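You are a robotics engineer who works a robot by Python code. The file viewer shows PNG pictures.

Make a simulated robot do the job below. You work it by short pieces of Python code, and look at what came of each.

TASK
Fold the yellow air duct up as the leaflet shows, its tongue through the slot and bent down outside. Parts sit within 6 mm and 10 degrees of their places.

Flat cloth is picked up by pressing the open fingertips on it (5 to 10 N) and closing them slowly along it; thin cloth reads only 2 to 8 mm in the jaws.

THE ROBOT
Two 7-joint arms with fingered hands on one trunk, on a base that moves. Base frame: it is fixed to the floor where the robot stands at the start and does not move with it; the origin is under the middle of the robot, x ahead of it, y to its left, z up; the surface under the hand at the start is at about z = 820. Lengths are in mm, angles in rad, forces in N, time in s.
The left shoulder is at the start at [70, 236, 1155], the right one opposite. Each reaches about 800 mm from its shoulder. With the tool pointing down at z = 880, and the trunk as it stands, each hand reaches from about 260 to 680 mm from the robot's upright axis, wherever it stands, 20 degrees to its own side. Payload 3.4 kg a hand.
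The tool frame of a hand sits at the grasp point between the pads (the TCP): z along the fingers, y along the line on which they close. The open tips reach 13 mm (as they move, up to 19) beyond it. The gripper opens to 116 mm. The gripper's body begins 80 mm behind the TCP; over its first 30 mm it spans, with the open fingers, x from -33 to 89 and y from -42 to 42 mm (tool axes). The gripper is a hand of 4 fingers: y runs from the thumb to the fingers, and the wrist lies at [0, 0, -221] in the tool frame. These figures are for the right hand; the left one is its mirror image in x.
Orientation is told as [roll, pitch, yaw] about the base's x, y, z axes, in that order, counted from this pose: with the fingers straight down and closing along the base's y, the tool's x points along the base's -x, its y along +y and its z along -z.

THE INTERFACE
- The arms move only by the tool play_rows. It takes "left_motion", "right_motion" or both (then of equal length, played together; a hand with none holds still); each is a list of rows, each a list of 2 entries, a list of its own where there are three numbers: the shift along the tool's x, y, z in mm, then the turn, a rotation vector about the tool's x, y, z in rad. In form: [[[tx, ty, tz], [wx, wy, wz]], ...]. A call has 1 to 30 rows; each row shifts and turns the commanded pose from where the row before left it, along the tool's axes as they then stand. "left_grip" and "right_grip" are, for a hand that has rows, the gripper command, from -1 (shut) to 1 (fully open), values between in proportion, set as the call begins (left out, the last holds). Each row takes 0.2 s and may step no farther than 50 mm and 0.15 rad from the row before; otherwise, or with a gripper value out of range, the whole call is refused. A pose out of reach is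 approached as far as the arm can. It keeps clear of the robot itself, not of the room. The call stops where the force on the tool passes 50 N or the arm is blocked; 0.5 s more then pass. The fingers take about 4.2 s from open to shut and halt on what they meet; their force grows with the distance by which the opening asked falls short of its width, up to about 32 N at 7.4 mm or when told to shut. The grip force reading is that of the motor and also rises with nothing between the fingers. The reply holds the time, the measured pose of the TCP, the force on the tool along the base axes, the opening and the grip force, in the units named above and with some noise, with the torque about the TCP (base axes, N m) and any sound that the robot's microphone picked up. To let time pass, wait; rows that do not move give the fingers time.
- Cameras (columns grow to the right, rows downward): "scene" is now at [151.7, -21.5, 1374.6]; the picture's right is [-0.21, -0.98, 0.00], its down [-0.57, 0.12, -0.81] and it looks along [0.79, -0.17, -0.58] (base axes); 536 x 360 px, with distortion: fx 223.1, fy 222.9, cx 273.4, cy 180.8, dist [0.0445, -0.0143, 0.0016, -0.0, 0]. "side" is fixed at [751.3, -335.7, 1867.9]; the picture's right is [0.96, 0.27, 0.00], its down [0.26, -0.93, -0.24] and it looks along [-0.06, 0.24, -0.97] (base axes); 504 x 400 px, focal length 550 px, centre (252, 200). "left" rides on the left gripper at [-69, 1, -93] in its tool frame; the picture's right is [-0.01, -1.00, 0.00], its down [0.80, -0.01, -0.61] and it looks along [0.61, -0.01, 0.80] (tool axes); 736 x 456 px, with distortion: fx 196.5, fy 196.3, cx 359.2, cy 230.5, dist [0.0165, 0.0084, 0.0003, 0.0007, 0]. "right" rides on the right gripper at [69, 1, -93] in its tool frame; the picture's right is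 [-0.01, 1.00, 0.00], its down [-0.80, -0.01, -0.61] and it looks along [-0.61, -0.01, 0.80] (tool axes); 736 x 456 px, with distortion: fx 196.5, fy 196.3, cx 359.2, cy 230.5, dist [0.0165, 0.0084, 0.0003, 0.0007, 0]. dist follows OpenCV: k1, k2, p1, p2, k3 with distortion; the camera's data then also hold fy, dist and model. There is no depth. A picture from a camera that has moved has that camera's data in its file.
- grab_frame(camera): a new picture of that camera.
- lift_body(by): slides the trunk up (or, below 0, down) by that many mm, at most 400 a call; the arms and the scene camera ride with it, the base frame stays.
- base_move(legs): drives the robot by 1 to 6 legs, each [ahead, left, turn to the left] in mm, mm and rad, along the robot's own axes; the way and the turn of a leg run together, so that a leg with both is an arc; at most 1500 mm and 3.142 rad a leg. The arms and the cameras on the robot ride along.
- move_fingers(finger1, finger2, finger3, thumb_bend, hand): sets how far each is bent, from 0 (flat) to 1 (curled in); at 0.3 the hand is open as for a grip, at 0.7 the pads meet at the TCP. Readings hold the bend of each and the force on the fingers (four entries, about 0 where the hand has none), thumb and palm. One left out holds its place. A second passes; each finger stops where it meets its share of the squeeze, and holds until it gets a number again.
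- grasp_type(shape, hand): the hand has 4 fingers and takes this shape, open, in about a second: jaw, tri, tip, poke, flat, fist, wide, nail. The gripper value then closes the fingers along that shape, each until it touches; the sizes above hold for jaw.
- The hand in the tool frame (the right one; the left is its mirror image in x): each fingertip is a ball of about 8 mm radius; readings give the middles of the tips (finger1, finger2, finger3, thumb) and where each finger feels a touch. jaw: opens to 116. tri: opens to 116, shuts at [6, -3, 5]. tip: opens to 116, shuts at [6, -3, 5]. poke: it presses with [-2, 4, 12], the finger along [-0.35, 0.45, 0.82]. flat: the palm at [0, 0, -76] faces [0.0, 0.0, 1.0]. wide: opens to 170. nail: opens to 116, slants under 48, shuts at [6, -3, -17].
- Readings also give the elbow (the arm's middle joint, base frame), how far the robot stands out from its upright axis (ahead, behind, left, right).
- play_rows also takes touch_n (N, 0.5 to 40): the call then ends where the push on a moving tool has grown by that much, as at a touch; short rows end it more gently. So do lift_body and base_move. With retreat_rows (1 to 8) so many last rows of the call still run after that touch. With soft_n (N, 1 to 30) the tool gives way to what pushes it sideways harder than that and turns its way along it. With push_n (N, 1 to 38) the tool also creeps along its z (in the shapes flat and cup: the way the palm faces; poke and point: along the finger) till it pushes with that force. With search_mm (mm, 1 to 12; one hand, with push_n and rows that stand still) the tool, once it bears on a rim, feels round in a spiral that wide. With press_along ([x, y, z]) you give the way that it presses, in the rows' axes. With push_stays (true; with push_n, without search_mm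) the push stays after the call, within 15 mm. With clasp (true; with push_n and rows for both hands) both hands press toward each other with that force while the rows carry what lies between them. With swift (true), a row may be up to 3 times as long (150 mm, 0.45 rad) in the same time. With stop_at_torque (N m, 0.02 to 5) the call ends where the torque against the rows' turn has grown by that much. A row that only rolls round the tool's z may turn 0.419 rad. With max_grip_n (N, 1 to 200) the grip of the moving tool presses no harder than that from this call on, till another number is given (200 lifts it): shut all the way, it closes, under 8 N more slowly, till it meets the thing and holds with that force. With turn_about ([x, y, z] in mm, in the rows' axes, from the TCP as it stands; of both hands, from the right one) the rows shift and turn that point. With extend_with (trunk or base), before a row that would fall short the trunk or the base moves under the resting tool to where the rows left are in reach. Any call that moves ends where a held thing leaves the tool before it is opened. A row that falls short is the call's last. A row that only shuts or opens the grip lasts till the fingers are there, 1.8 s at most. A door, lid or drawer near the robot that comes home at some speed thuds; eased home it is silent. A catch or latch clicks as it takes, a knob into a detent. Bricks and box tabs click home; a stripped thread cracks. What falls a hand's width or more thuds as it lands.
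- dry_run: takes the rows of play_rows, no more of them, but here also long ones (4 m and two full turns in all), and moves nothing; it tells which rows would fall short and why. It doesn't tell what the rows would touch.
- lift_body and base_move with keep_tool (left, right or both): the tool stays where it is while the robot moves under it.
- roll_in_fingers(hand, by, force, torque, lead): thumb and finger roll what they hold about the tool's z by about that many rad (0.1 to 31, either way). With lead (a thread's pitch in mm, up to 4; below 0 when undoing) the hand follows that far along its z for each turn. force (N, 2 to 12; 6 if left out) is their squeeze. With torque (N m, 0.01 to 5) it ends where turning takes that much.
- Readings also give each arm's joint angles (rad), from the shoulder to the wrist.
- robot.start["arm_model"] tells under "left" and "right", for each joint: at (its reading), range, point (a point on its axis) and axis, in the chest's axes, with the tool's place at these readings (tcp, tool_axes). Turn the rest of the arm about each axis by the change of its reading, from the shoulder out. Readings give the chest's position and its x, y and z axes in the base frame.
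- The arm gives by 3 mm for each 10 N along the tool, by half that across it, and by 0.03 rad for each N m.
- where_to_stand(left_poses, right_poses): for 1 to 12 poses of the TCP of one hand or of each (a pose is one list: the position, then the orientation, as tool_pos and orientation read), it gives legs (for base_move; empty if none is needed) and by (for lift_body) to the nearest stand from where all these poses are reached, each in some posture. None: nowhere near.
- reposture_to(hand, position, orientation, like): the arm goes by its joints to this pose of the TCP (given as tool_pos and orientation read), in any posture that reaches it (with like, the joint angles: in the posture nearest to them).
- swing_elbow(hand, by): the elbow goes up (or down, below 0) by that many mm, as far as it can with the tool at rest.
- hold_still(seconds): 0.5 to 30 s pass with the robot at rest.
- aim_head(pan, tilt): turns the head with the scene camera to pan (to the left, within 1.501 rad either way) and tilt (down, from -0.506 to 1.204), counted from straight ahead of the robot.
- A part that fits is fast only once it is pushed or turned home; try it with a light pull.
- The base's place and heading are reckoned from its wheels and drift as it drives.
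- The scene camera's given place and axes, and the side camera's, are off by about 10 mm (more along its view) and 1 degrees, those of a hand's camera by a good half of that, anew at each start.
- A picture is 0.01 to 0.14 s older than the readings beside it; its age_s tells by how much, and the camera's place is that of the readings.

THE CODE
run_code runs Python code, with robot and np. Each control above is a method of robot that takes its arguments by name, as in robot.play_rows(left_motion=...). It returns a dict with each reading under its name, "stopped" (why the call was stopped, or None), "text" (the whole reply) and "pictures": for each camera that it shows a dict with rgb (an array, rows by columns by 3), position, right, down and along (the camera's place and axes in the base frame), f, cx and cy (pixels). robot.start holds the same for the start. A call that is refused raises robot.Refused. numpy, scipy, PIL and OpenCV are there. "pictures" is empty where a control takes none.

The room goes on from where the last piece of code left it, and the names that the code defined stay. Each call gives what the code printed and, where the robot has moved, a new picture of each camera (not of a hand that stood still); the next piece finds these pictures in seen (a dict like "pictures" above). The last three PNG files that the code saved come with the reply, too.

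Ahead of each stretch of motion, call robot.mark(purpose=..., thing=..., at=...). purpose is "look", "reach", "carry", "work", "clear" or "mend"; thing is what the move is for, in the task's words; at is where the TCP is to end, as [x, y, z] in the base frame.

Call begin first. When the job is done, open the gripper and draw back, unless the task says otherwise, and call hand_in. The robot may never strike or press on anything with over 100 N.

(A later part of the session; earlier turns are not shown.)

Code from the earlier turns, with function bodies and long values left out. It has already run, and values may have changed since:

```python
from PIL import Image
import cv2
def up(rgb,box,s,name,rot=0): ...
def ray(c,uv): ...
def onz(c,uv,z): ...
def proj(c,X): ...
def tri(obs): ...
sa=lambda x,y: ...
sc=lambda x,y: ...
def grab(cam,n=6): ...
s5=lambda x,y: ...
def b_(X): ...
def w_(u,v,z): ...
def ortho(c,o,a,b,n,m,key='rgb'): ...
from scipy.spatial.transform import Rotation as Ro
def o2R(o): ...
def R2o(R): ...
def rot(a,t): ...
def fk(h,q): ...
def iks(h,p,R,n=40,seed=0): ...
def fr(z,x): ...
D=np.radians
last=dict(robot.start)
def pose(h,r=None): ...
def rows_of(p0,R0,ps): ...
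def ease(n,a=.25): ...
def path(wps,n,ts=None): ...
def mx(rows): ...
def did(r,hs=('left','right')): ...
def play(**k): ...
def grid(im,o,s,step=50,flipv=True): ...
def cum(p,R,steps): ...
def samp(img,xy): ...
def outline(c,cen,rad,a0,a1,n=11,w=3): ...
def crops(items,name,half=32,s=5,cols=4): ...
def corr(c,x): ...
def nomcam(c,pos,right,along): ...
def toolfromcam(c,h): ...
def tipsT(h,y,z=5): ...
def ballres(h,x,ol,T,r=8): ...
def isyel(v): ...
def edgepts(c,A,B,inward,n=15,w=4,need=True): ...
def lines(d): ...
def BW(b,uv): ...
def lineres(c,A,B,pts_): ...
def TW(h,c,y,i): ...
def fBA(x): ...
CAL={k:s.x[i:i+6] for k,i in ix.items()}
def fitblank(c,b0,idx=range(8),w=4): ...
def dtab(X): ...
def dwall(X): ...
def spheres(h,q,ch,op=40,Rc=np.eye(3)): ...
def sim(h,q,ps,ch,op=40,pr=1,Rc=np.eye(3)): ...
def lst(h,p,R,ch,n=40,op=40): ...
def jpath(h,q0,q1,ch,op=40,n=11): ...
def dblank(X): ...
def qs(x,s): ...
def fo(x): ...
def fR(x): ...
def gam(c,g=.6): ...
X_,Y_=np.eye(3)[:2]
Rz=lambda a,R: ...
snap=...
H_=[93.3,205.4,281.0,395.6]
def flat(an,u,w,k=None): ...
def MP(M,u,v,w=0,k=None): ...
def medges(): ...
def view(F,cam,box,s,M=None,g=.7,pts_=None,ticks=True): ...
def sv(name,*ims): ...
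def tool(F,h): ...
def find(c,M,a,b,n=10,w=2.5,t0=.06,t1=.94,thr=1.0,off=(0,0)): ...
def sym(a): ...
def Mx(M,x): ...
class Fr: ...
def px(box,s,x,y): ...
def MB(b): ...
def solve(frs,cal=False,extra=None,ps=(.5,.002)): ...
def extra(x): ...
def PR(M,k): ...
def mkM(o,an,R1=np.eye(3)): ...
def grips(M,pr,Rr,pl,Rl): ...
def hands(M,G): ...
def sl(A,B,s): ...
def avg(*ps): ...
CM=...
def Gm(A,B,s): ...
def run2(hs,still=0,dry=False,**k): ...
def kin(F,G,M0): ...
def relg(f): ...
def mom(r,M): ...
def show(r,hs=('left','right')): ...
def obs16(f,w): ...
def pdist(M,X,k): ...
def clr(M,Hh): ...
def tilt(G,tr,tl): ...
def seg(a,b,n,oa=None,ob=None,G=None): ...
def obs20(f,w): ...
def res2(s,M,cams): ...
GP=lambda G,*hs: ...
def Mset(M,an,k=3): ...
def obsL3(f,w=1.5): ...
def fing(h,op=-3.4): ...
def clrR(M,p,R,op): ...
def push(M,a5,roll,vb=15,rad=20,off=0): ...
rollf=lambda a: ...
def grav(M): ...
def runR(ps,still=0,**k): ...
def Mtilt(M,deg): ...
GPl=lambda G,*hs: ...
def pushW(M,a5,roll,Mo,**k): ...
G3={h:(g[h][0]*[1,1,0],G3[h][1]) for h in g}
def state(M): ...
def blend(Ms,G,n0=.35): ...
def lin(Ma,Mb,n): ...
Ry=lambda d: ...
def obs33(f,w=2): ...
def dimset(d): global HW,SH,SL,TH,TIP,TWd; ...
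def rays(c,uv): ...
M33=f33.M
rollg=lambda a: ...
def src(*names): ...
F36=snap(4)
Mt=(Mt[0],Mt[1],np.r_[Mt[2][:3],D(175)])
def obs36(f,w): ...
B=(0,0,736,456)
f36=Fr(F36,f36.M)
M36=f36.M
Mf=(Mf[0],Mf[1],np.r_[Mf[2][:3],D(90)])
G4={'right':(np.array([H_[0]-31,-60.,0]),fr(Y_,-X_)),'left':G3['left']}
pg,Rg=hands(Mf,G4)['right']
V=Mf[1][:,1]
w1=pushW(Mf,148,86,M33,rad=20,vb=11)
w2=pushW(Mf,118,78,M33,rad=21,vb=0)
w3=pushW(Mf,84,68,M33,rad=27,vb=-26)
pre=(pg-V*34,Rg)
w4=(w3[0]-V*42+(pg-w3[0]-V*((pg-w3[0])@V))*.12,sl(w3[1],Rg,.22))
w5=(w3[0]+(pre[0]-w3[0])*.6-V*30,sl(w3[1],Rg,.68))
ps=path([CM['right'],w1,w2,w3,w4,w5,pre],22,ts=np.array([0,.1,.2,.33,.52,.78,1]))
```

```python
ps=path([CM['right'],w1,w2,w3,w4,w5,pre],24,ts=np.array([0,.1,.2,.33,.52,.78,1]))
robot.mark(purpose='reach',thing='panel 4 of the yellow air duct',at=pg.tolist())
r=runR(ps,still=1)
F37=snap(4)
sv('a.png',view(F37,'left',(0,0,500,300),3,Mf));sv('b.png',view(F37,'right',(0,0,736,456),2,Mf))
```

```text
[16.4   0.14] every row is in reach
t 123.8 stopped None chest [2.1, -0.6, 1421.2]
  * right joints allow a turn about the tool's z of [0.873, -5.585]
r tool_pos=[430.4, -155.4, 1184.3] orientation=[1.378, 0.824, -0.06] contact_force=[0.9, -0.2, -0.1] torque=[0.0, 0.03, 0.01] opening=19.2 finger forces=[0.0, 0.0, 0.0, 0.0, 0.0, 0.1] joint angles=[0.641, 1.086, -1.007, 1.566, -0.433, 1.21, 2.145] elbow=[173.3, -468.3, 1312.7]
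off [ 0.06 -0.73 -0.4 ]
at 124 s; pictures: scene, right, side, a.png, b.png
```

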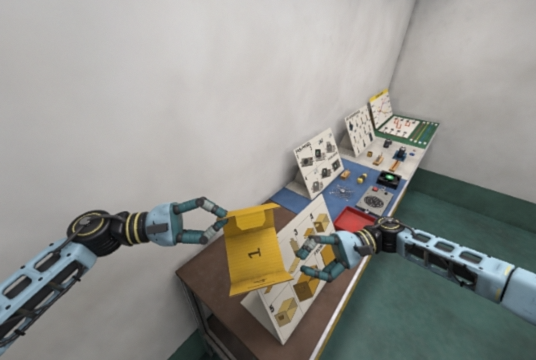

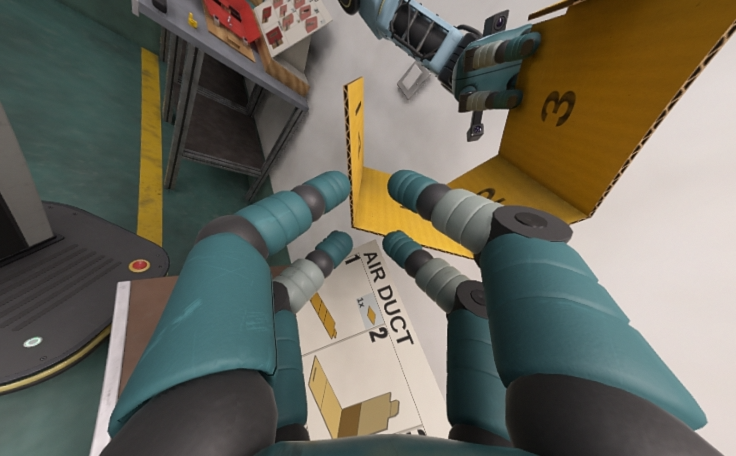

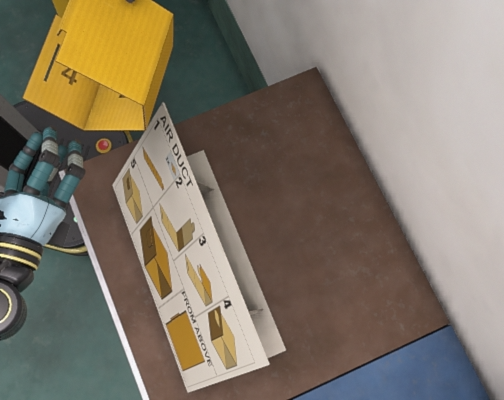

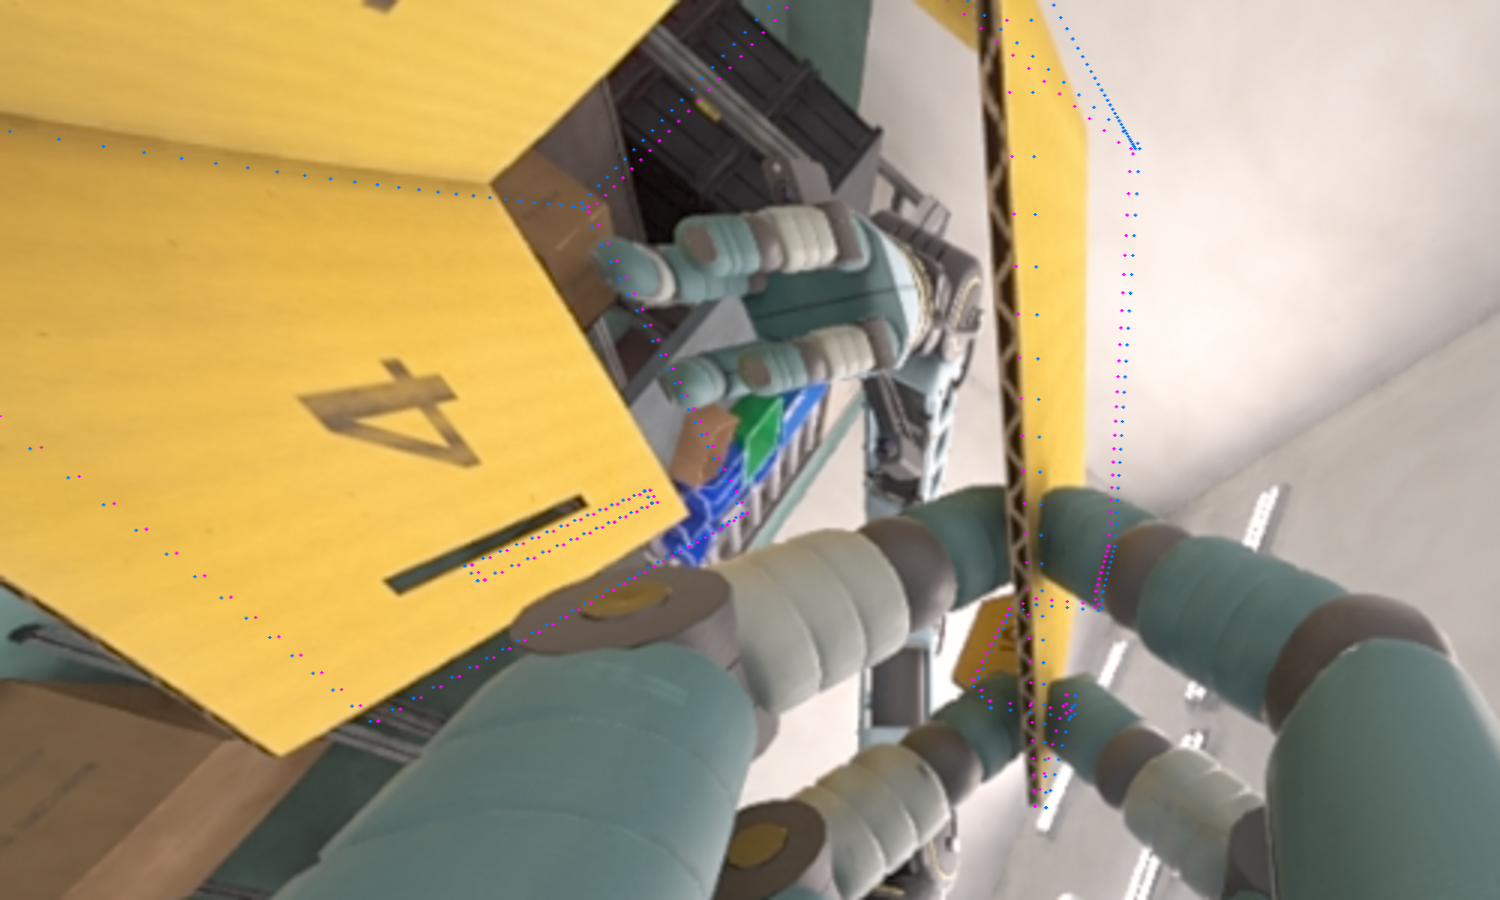

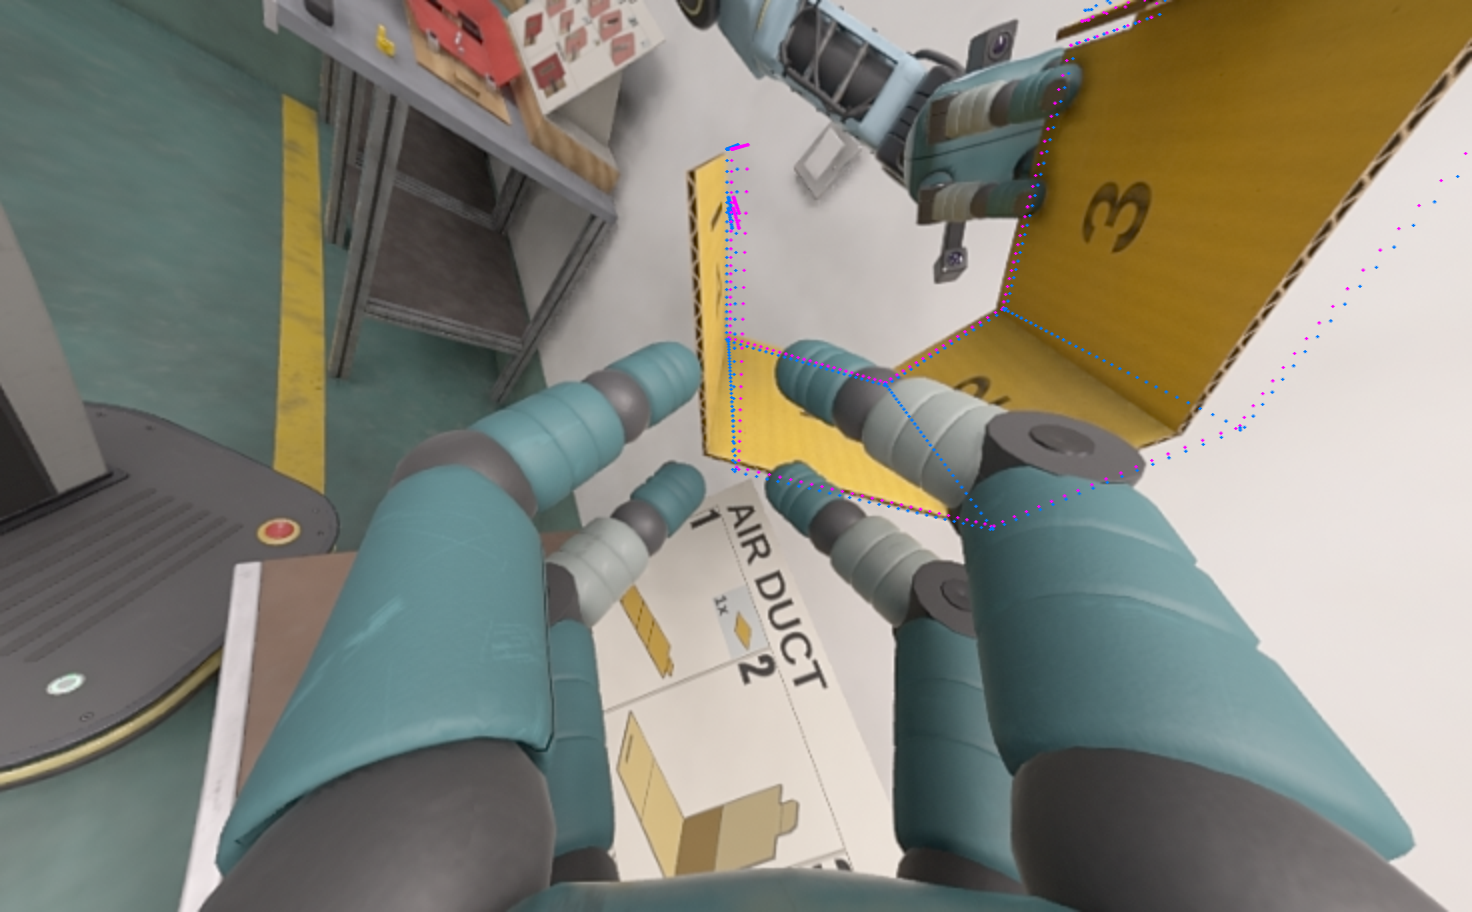

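```python
M0=Mtilt(M33,4);M0=(M0[0],M0[1],np.r_[M0[2][:3],D(90)])
f=Fr(F37,M0,(.2,.2,.2,.2));f.gp=GPl(G3,'left');B=(0,0,736,456);B3=(0,0,500,300)
for a,xy in [('(0,W,t,0)',(280,756)),('(0,-W,t,0)',(688,513)),('(H1,-W,t,0)',(489,184)),('(H3,-W,-t,3)',(1087,125)),('(TIP,20,t,4)',(954,680))]: f.p('left',a,px(B3,3,*xy),.8)
for a,xy in [('(0,-W,0,0)',(690,171)),('(H1,-W,0,0)',(705,454)),('(H3,-W,0,3)',(1183,432)),('(H3,W,0,3)',(1000,309)),('(TIP,20,0,4)',(1057,36))]: f.p('right',a,px(B,2,*xy),.8)
solve([f])
def obs37(f,w=2):
    obsL3(f)
    for a,b_2,k in [('(0,-W,t,0)','(H1,-W,t,0)',{}),('(H1,-W,t,1)','(H2,-W,t,1)',{}),('(0,W,t,0)','(0,-W,t,0)',dict(t1=.3)),('(0,W,t,0)','(0,-W,t,0)',dict(t0=.8,n=4)),('(S0,-27,t,0)','(S0,27,t,0)',dict(w=1.2)),('(S1,-27,t,0)','(S1,27,t,0)',dict(w=1.2)),('(TIP,-20,t,4)','(TIP,20,t,4)',{})]: f.e('left',a,b_2,**{'w':w,**k})
    for a,b_2,k in [('(H3,-W,-t,3)','(SH,-W,-t,3)',{}),('(H3,W,t,3)','(SH,W,t,3)',dict(t1=.35,n=4)),('(H1,-W,-t,1)','(H2,-W,-t,1)',dict(t1=.9)),('(H1,W,t,1)','(H2,W,t,1)',dict(t0=.05,t1=.3,n=4)),('(H2,W,t,2)','(H3,W,t,2)',dict(t0=.25)),('(0,-W,-t,0)','(H1,-W,-t,0)',dict(t1=.4)),('(0,W,t,0)','(H1,W,t,0)',{}),('(0,W,t,0)','(0,-W,t,0)',{})]: f.e('right',a,b_2,w=w,**k)
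    for a,b_2,k in [('(0,W,t,0)','(0,-W,t,0)',dict(t0=.3)),('(H3,-W,-t,3)','(H3,W,-t,3)',{}),('(H1,-W,0,1)','(H2,-W,0,1)',{}),('(0,-W,0,0)','(H1,-W,0,0)',{})]: f.e('side',a,b_2,w=2.5,sig=.8,**k)
for w in (2.5,1.5):
    f=Fr(F37,f.M,(.2,.2,.2,.2));f.gp=GPl(G3,'left');obs37(f,w);f.p('right','(TIP,20,0,4)',px(B,2,1057,36),1.);solve([f])
f37=f;M37=f.M;g37=relg(f)
sv('a.png',view(F37,'left',(80,100,400,290),4.5,M37));sv('b.png',view(F37,'right',(320,0,736,280),3.5,M37))
```

```text
angles [73.97 53.3  63.2  92.22] med 0.36 {'left': [0.2, 0.3, 0.1, -1.3, 0.1, 0.3], 'right': [0.0, 0.2, -0.1, 0.4, 0.1, 0.8]}
angles [72.96 55.77 61.83 91.83] med 0.22 {'left': [0.1, 0.1, 0.2, -0.4, 4.4, -2.5], 'right': [0.2, 0.2, 0.5, -1.1, 6.6, -2.0]}
angles [73.16 56.23 61.47 91.34] med 0.25 {'left': [-0.2, 0.3, 0.1, -1.1, 10.0, 1.0], 'right': [0.1, 0.1, 0.0, 0.8, 7.8, 1.2]}
right [  56.66 -108.48   12.  ] [-4.26  0.15 -1.49]
left [76.42 56.35  0.26] [-4.3  -0.14 -0.08]
o [ 441.09  -48.29 1142.99] R1 [ -2.77 -25.89   3.05]
at 124 s; pictures: a.png, b.png
```

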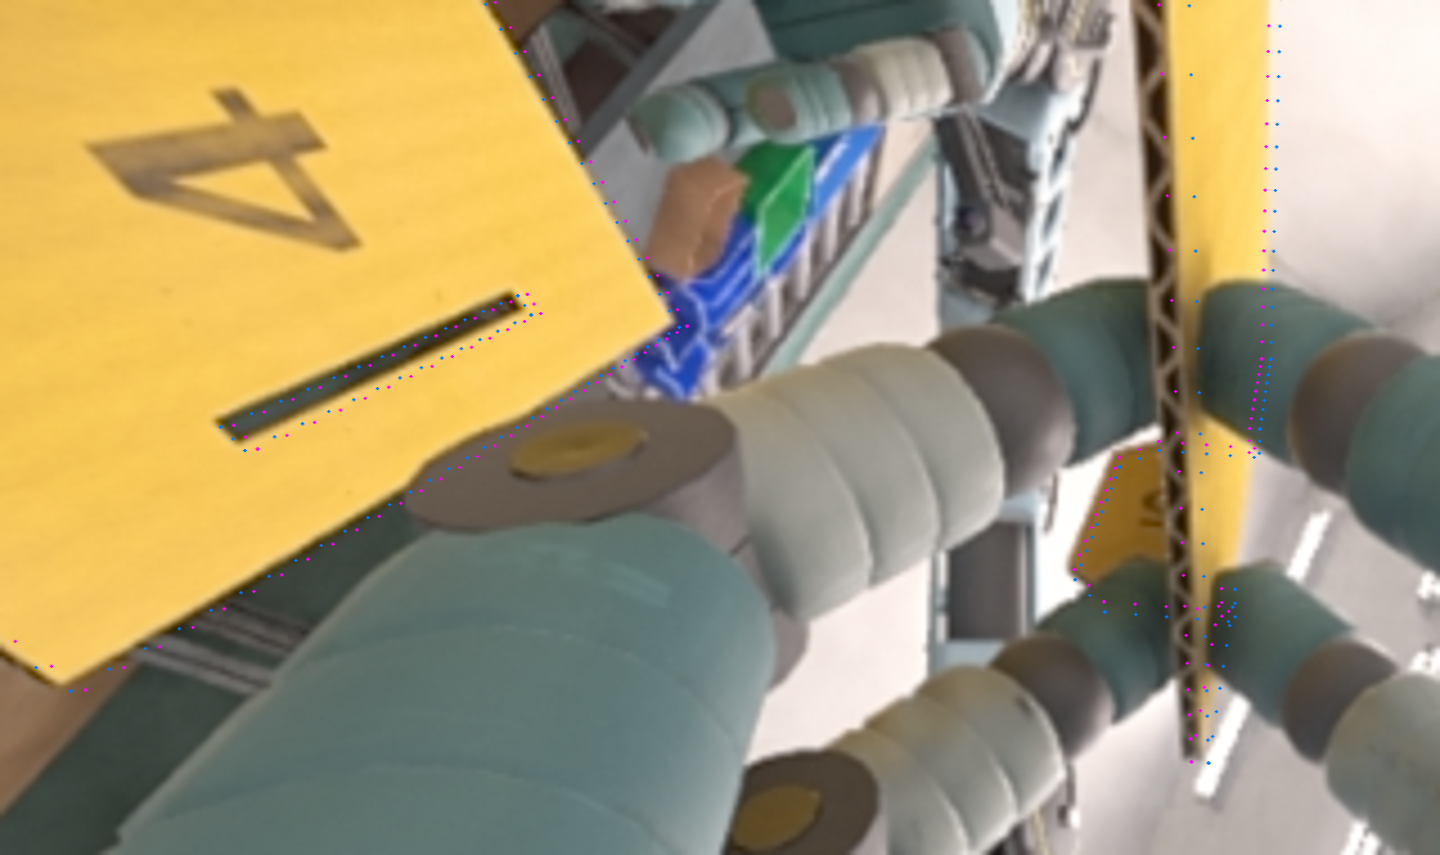

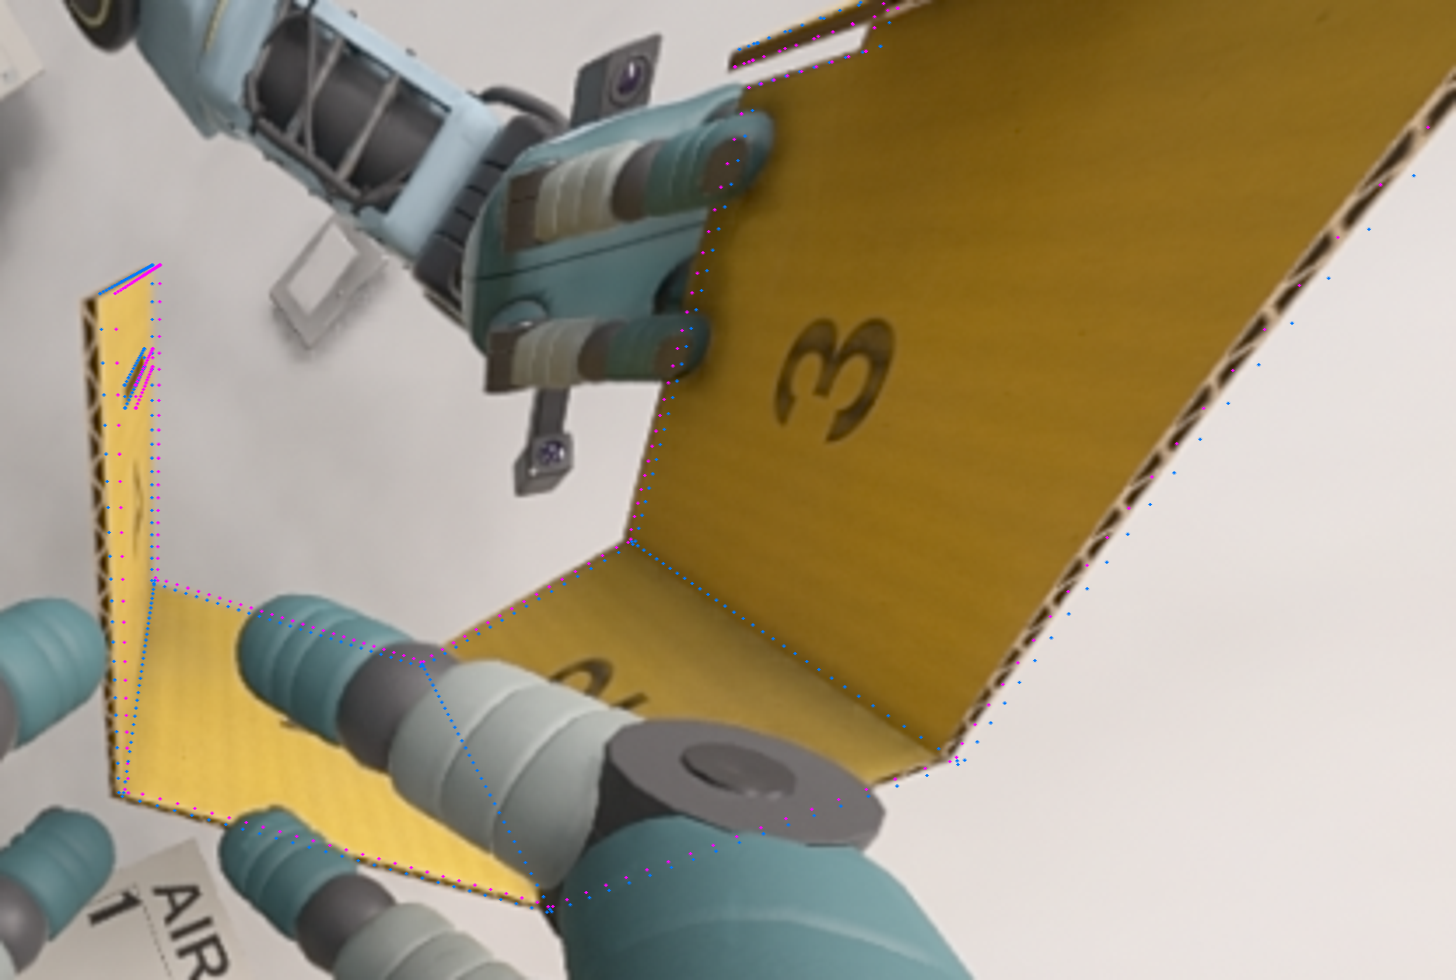

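```python
F38=snap(4)
print([abs(F38[c]['rgbf']-F37[c]['rgbf']).max() for c in ('left','right')])
f.M=Mtilt(M37,-.8)
for w in (2.5,1.5,1.2):
    f=Fr(F38,f.M,(.2,.2,.2,.2));f.gp=GPl(G3,'left');obs37(f,w);f.o=[o for o in f.o if o[0]!='side'];f.p('right','(TIP,20,0,4)',px(B,2,1057,36),1.);solve([f])
f38=f;M38=f.M;g38=relg(f)
sv('a.png',view(F38,'left',(80,100,400,290),4.5,M38));sv('b.png',view(F38,'right',(320,0,736,280),3.5,M38));sv('c.png',view(F38,'side',(0,0,200,160),6,M38))
```

```text
[np.float64(5.5), np.float64(3.5)]
angles [73.4  56.3  61.07 94.63] med 0.55 {'left': [-0.2, 1.0, 0.0, -1.1, 6.4, 0.4], 'right': [-0.1, 0.3, 0.2, -0.9, 9.8, 1.0]}
angles [72.44 58.77 59.6  95.75] med 0.52 {'left': [-0.4, -0.1, 0.3, -0.1, 1.5, 1.2], 'right': [0.3, -0.1, 0.5, 0.0, 1.8, 1.5]}
angles [72.57 58.76 59.6  97.04] med 0.48 {'left': [-0.3, 0.1, 0.2, 1.3, 3.1, 1.0], 'right': [0.1, -0.0, 0.4, -2.1, 2.6, 1.8]}
right [  55.96 -110.15   12.86] [-5.26  0.23 -1.75]
left [75.33 57.3   0.35] [-3.27  0.02 -0.  ]
o [ 441.97  -46.17 1143.48] R1 [ -2.05 -25.39   2.3 ]
at 124 s; pictures: a.png, b.png, c.png
```

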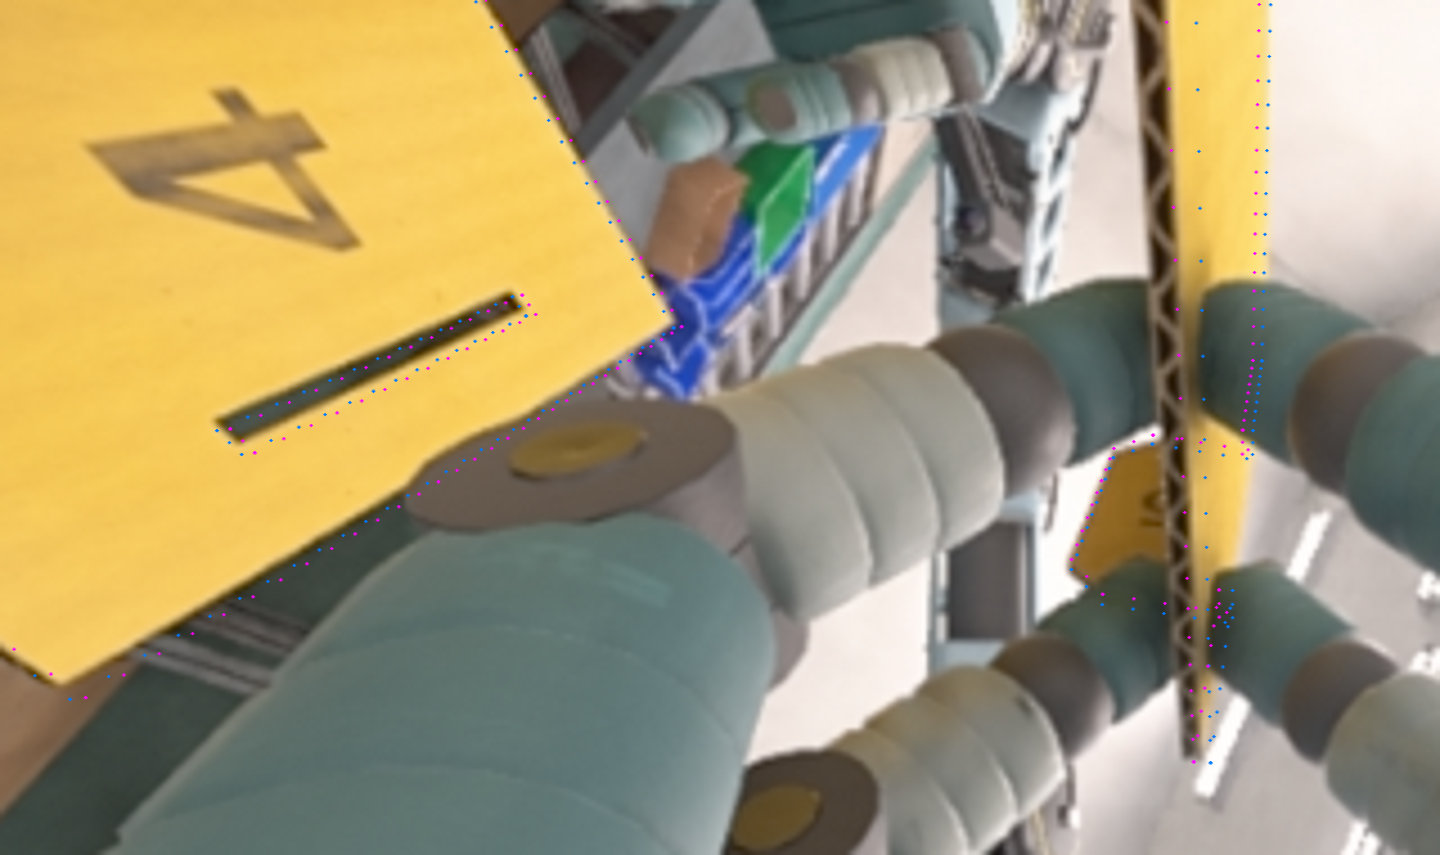

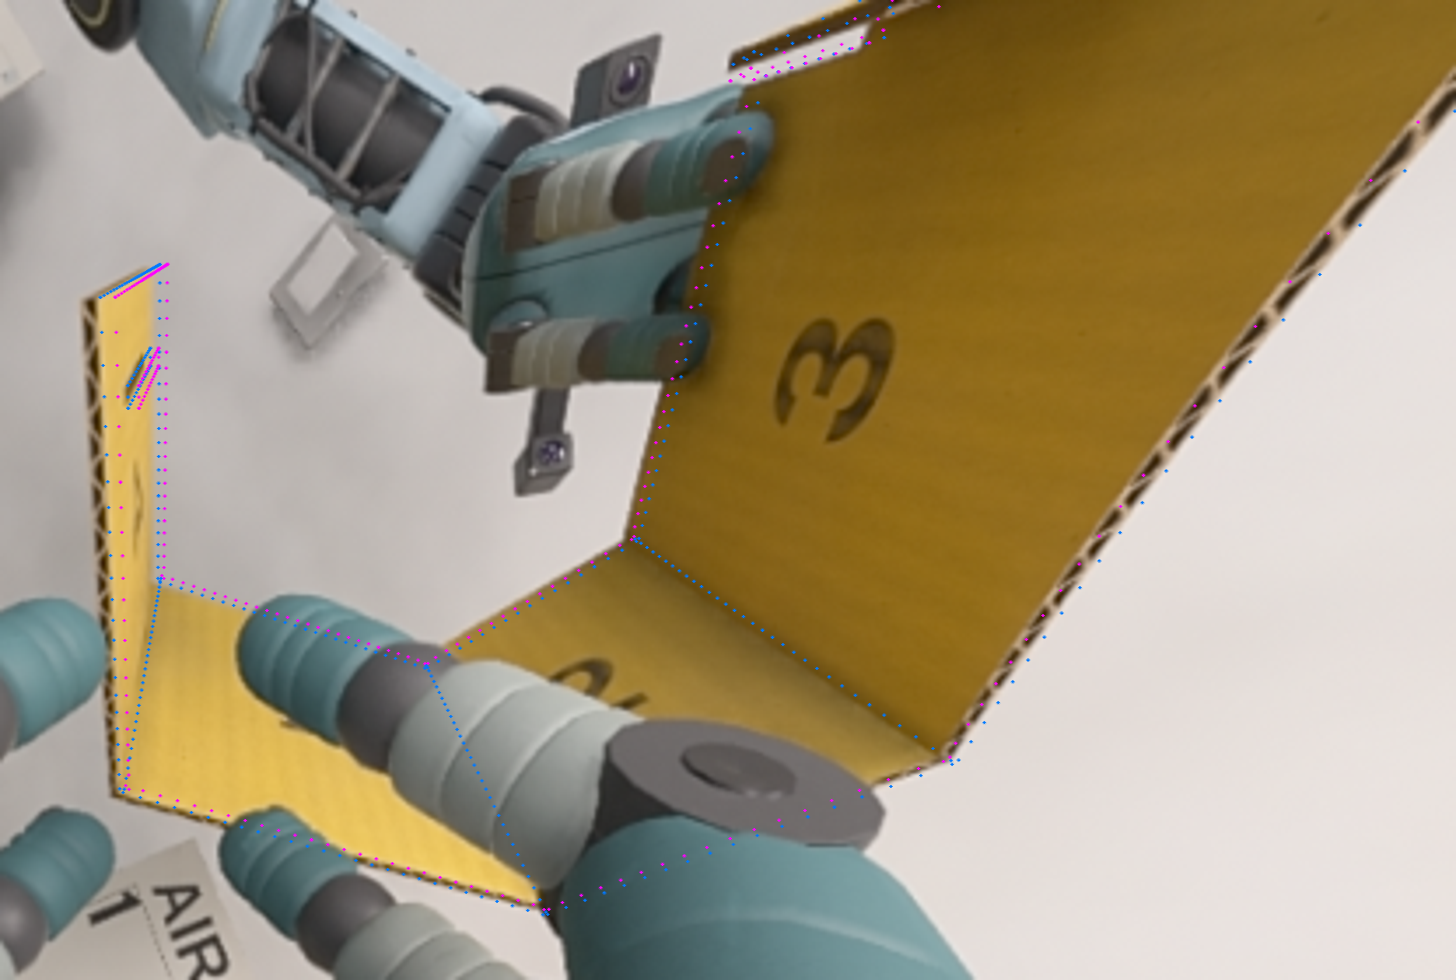

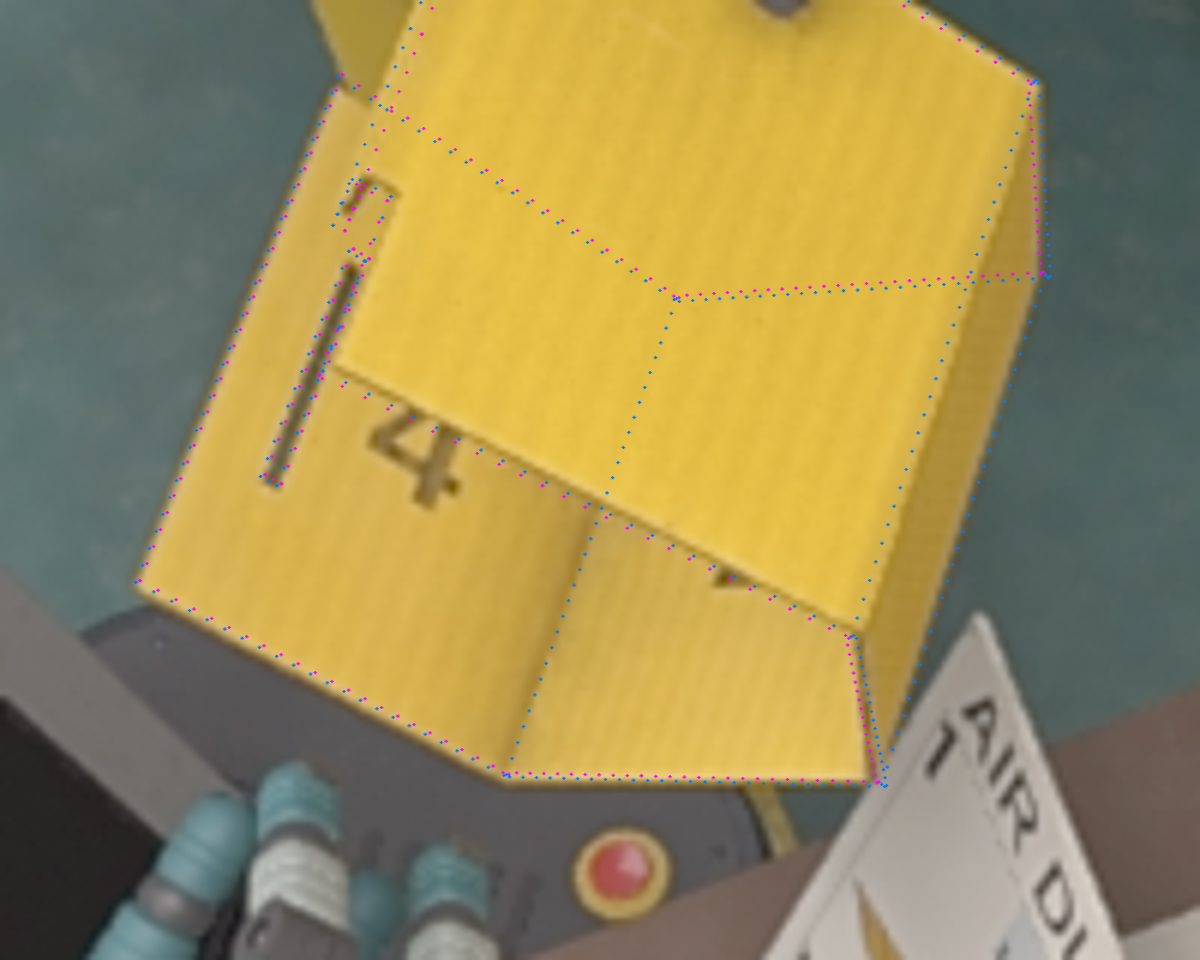

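```python
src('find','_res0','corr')
def viewf(f,cam,box,s,g=.7,obs=True,model=True,step=4):
    c=f.cams[cam];M=f.M;im=np.array(Image.fromarray(gam(c,g)).crop(box).resize((int((box[2]-box[0])*s),int((box[3]-box[1])*s)),Image.BICUBIC))
    T=lambda p:np.round(((p+.5-box[:2])*s-.5)*16).astype(np.int32)
    if model:
        for a,b in medges():
            A,B=MP(M,*a),MP(M,*b);X=A+np.linspace(0,1,max(3,int(np.linalg.norm(B-A)/step)))[:,None]*(B-A);Q=X-c['position'];ok=Q@c['along']>.45*np.linalg.norm(Q,axis=1)
            if ok.any():
                for p in T(proj(c,X[ok])): cv2.circle(im,tuple(int(x) for x in p),16,(255,0,255) if a[2]>0 else (0,120,255),-1,cv2.LINE_AA,4)
    if obs:
        for o in f.o:
            if o[0]==cam:
                for p in T(o[3]): cv2.circle(im,tuple(int(x) for x in p),24,(255,0,0),-1,cv2.LINE_AA,4)
    return im
f=f37;solve([f],ps=(2,.01));relg(f)
sv('a.png',viewf(f,'left',(80,0,400,290),3.6));sv('b.png',viewf(f,'right',(320,0,736,280),3.5))
for h in ('left','right'):
    a,b=tool(F37,h),tool(F38,h);c=pose(h);print(h,a[0]-b[0],a[0]-c[0],Ro.from_matrix(a[1]@b[1].T).as_rotvec()*1e3,Ro.from_matrix(a[1]@c[1].T).as_rotvec()*1e3)
```

```text
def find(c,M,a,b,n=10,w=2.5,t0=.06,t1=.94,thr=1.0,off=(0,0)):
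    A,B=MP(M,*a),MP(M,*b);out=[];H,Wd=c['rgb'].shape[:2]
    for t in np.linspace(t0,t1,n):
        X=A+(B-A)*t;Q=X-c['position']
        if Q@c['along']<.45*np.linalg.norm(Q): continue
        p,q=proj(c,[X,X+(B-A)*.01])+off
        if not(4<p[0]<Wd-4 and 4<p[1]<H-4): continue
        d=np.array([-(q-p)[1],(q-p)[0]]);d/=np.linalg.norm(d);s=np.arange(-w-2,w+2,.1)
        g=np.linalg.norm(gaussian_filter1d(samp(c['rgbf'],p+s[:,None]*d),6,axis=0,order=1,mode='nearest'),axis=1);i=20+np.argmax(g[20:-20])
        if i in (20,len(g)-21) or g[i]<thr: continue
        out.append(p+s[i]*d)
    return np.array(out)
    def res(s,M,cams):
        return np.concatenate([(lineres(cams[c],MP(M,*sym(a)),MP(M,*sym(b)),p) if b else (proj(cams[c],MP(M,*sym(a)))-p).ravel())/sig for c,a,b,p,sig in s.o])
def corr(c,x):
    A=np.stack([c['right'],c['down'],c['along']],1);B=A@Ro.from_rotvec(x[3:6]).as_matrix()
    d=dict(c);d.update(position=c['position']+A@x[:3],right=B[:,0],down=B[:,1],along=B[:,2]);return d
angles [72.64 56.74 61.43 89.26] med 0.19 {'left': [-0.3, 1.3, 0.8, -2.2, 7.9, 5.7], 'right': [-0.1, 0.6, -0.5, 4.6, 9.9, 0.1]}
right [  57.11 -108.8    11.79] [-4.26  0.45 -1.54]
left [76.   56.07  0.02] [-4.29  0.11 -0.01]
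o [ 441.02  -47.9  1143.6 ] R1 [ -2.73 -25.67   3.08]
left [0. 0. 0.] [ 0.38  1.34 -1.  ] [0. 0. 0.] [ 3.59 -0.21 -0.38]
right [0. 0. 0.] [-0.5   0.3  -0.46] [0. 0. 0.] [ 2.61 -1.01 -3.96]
at 124 s; pictures: a.png, b.png
```

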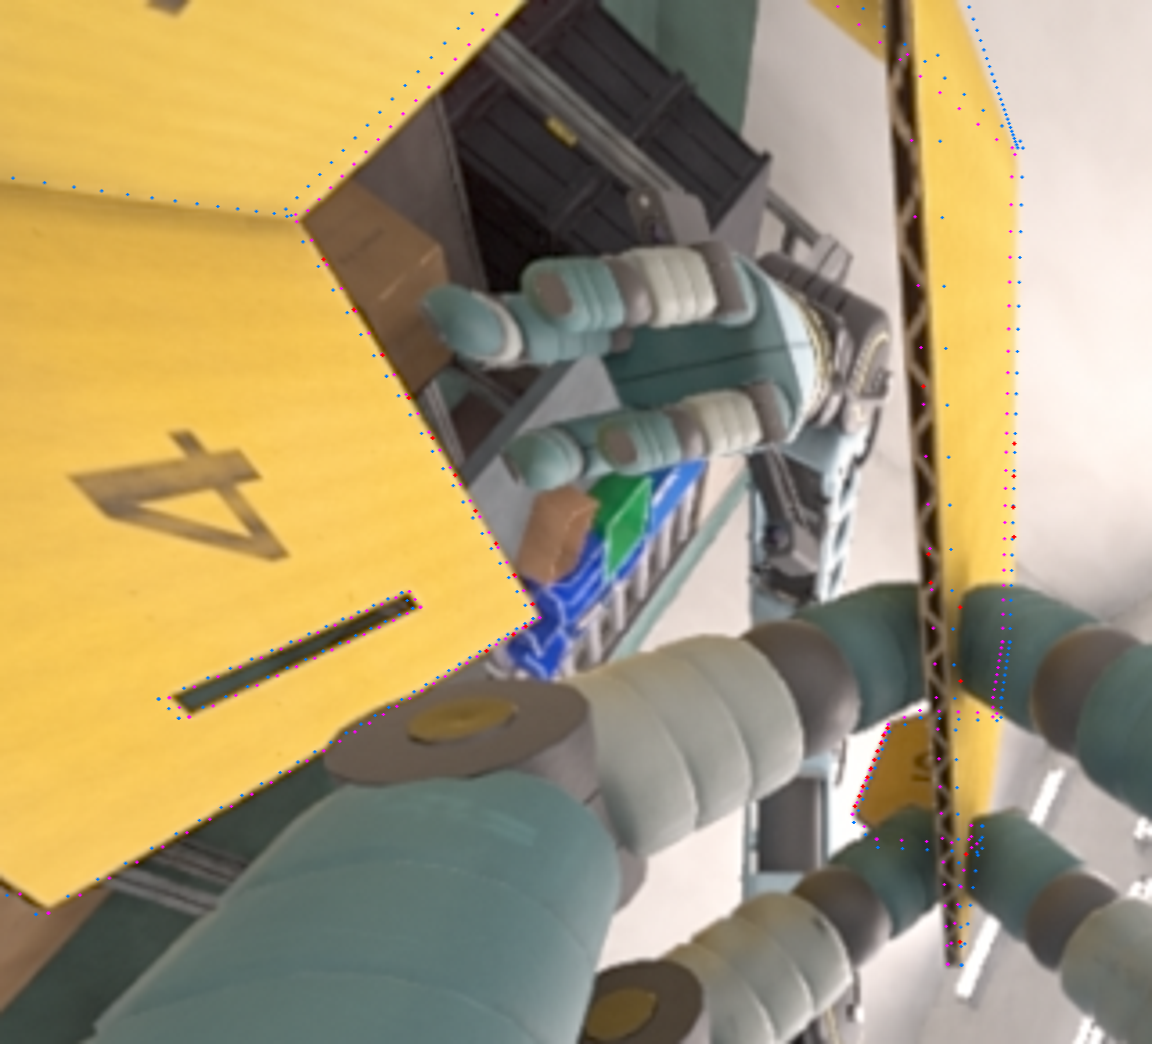

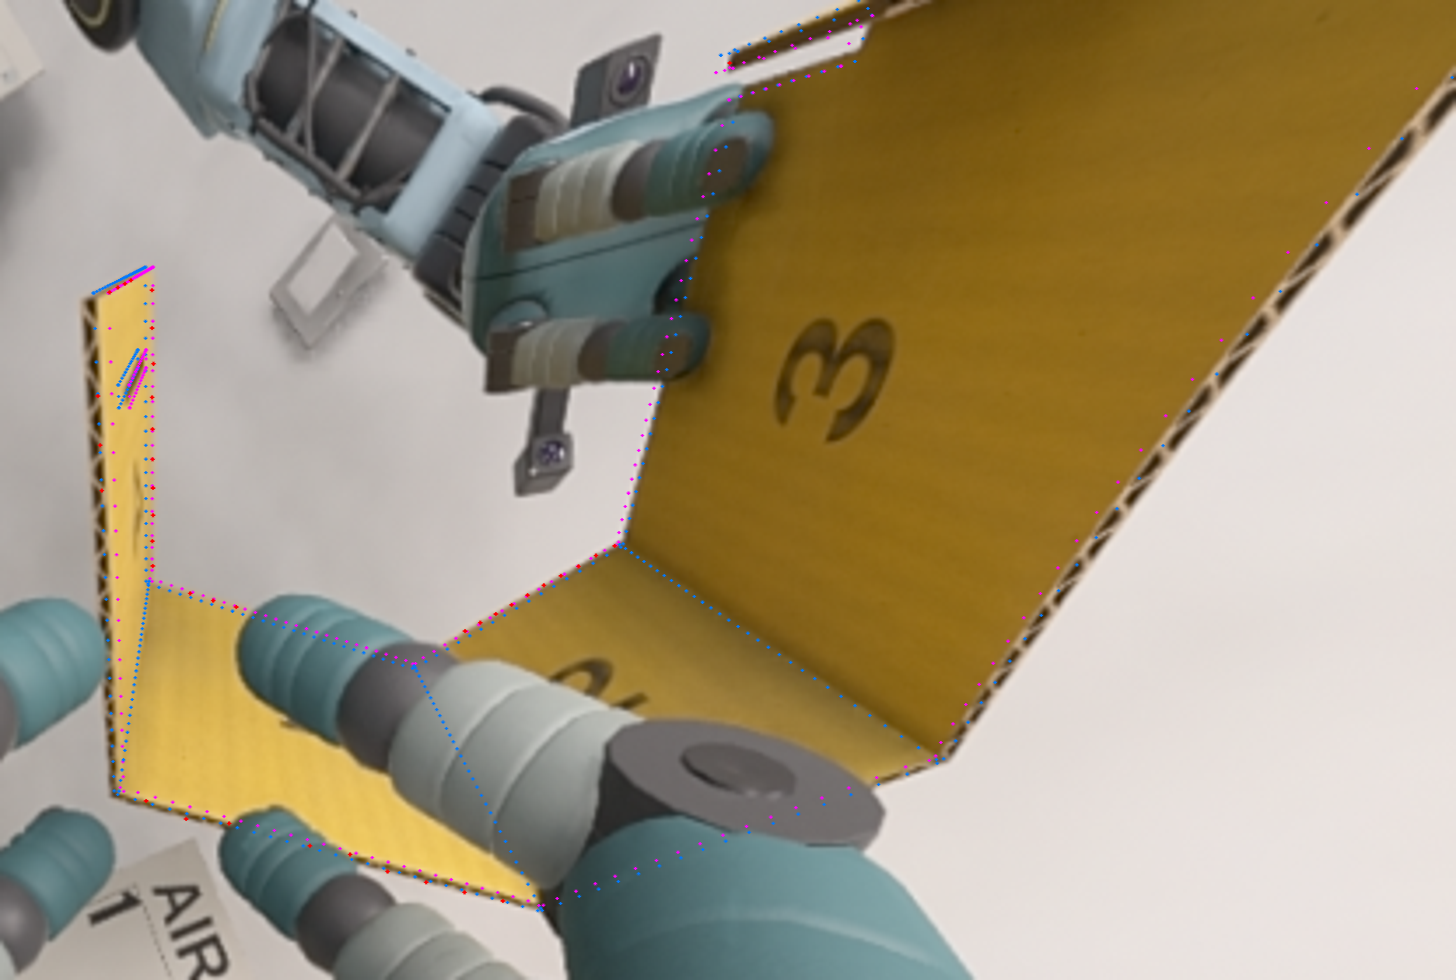

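```python
def e2(s,cam,a,b,sig=.35,**k):
    c=s.cams[cam] if cam in getattr(s,'cams',{}) else corr(s.F[cam],CAL[cam])
    p=find(c,s.M,sym(a),sym(b),**k)
    if len(p): s.o.append((cam,compile(a,'','eval'),compile(b,'','eval'),p,sig));s.nm=getattr(s,'nm',{});s.nm[len(s.o)-1]=a+b
Fr.e=e2
def refit(f,obs,ws=(2.5,1.5,1.2),ps=(1.,.004)):
    for w in ws: f.o=[];f.nm={};obs(f,w);solve([f],ps=ps)
    return f
def resid(f):
    for i,(c,a,b,p,sig) in enumerate(f.o):
        r=lineres(f.cams[c],MP(f.M,*sym(a)),MP(f.M,*sym(b)),p) if b else (proj(f.cams[c],MP(f.M,*sym(a)))-p).ravel();print(c,f.nm.get(i,'pt'),np.round(r,1))
def toolf(f,h):
    c0=corr(f.F[h],CAL[h]);c1=f.cams[h];A0,A1=[np.stack([c['right'],c['down'],c['along']],1) for c in (c0,c1)];Q=A1@np.linalg.inv(A0);p,R=tool(f.F,h)
    return c1['position']+Q@(p-c0['position']),Ro.from_matrix(Q@R).as_matrix()
def relf(f):
    g=grips(f.M,*toolf(f,'right'),*toolf(f,'left'))
    for h,N in (('right',fr(Y_,-X_)),('left',fr(-Y_,X_))): print(h,g[h][0],np.degrees(Ro.from_matrix(g[h][1]@N.T).as_rotvec()))
    print('o',MP(f.M,H_[0],0,0,0),'R1',np.degrees(Ro.from_matrix(PR(f.M,1)).as_rotvec()));return g
def obs37b(f,w):
    for a,b_2,k in [('(H3,W,t,3)','(SH,W,t,3)',dict(t0=.12,t1=.45)),('(H3,-W,-t,3)','(SH,-W,-t,3)',dict(t1=.65)),('(H3,W,-t,3)','(SH,W,-t,3)',dict(t0=.12,t1=.7)),('(0,-W,t,0)','(H1,-W,t,0)',{}),('(H1,-W,t,1)','(H2,-W,t,1)',dict(t1=.55)),('(0,W,t,0)','(0,-W,t,0)',dict(t1=.25,n=5)),('(0,W,t,0)','(0,-W,t,0)',dict(t0=.8,n=4)),('(S0,-25,t,0)','(S0,25,t,0)',dict(w=1.2)),('(S1,-25,t,0)','(S1,25,t,0)',dict(w=1.2)),('(TIP,-20,t,4)','(TIP,20,t,4)',{}),('(H5,-T,t,4)','(TIP-8,-T,t,4)',dict(t0=.75,n=3)),('(H2,-W,t,2)','(H3,-W,t,2)',dict(t0=.3,t1=.5,n=4))]: f.e('left',a,b_2,**{'w':w,**k})
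    for a,b_2,k in [('(H3,-W,-t,3)','(SH,-W,-t,3)',dict(n=14,t1=.8)),('(H3,-W,t,3)','(SH,-W,t,3)',dict(n=14,t1=.8)),('(H3,W,t,3)','(SH,W,t,3)',dict(t1=.35,n=4)),('(H1,-W,-t,1)','(H2,-W,-t,1)',dict(t1=.9)),('(H1,W,t,1)','(H2,W,t,1)',dict(t0=.05,t1=.3,n=4)),('(H2,W,t,2)','(H3,W,t,2)',dict(t0=.25)),('(0,-W,-t,0)','(H1,-W,-t,0)',dict(t1=.4)),('(0,-W,t,0)','(H1,-W,t,0)',{}),('(0,W,t,0)','(H1,W,t,0)',{}),('(0,W,t,0)','(0,-W,t,0)',dict(n=5)),('(SH,W,t,3)','(SH,T,t,3)',dict(n=5))]: f.e('right',a,b_2,w=w,**k)
    f.p('right','(TIP,20,0,4)',px(B,2,1057,36),1.)
f.gp={};refit(f,obs37b,(3,2,1.5,1.2));resid(f);g37=relf(f);M37=f.M
sv('a.png',viewf(f,'left',(80,0,400,290),3.6));sv('b.png',viewf(f,'right',(320,0,736,280),3.5))
```

```text
angles [73.38 56.04 61.6  89.5 ] med 0.67 {'left': [-0.1, 0.4, 0.1, -6.9, 3.2, 1.4], 'right': [0.2, 0.4, 0.1, 2.4, 3.7, 2.3]}
angles [73.27 56.27 60.98 92.23] med 0.5 {'left': [-0.0, 0.3, 0.1, -6.3, 2.6, -0.2], 'right': [0.1, 0.3, 0.1, 2.8, 2.5, -0.1]}
angles [73.19 56.5  60.52 93.94] med 0.48 {'left': [0.0, 0.2, 0.1, -5.4, 2.2, -1.3], 'right': [0.0, 0.2, 0.1, 2.3, 1.8, -1.3]}
angles [73.21 56.45 60.48 94.51] med 0.54 {'left': [0.0, 0.3, 0.1, -5.6, 1.5, -1.2], 'right': [0.0, 0.3, 0.1, 2.1, 1.0, -1.2]}
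left (H3,W,t,3)(SH,W,t,3) [-0.1  0.3  0.2  0.2  0.4  0.1  0.3  0.1]
left (H3,-W,-t,3)(SH,-W,-t,3) [ 0.1  0.2  0.2  0.1  0.  -0.1 -0.1 -0.2 -0.2 -0.2]
left (H3,W,-t,3)(SH,W,-t,3) [-0.  -0.4 -0.9 -0.4 -0.2  0.4  0.7 -0.4 -0.8 -0.5]
left (0,-W,t,0)(H1,-W,t,0) [ 0.4  0.1  0.1  0.   0.1  0.1  0.1  0.1 -0.  -0.1]
left (H1,-W,t,1)(H2,-W,t,1) [-1.  -0.6 -0.6 -0.1 -0.1 -0.1 -0.1  0.4  0.4  0.2]
left (0,W,t,0)(0,-W,t,0) [-0.2  0.  -0.1 -0.1  0. ]
left (0,W,t,0)(0,-W,t,0) [ 0.1 -0.2  0.2 -0.1]
left (S0,-25,t,0)(S0,25,t,0) [-0.2  0.  -0.1  0.   0.1 -0.1  0.1  0.  -0.1 -0.1]
left (S1,-25,t,0)(S1,25,t,0) [-0.1 -0.1 -0.3  0.  -0.1 -0.1  0.1  0.  -0.1  0. ]
left (TIP,-20,t,4)(TIP,20,t,4) [-0.1  0.1  0.   0.1  0.1  0.  -0.   0.1 -0.   0.1]
left (H5,-T,t,4)(TIP-8,-T,t,4) [-0.2  0.6 -0.5]
left (H2,-W,t,2)(H3,-W,t,2) [0.9]
right (H3,-W,-t,3)(SH,-W,-t,3) [-0.2 -0.4  0.4  0.3  0.4 -0.1 -0.7  0.6  0.3  0.5 -0.6 -1.   0.6]
right (H3,-W,t,3)(SH,-W,t,3) [ 0.2  0.1 -0.4  0.7  0.6 -0.8 -0.4 -0.4  0.7 -0.4 -0.1]
right (H3,W,t,3)(SH,W,t,3) [ 0.2 -0.1 -0.  -0.2]
right (H1,-W,-t,1)(H2,-W,-t,1) [-0.8 -1.1  0.2  0.5  0.2  0.3 -0.2]
right (H1,W,t,1)(H2,W,t,1) [0.8 0.7 0.5]
right (H2,W,t,2)(H3,W,t,2) [-0.3 -0.3 -0.3 -0.3 -0.1 -0.2 -0.2 -0.1  0.2  0.3]
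right (0,-W,-t,0)(H1,-W,-t,0) [ 0.2 -0.4  0.1 -0.8  0.2  0.4  0.3 -0.2  0.1]
right (0,-W,t,0)(H1,-W,t,0) [ 0.   0.1 -0.1 -0.3  0.5 -0.  -0.4 -0.2 -0.1]
right (0,W,t,0)(H1,W,t,0) [ 0.1  0.1 -0.4  0.1 -0.1 -0.1 -0.2 -0.3 -0.2 -0.3]
right (0,W,t,0)(0,-W,t,0) [ 0.8  0.6 -0.1]
right (SH,W,t,3)(SH,T,t,3) [-0.   0.1  0.2 -0.   0.2]
right pt [-0.1  0.2]
right [  57.25 -108.79   14.8 ] [-4.45  0.13 -1.22]
left [76.16 56.7  -1.26] [-4.1  -0.66  0.05]
o [ 439.25  -48.12 1141.57] R1 [ -2.8  -26.02   2.82]
at 124 s; pictures: a.png, b.png
```

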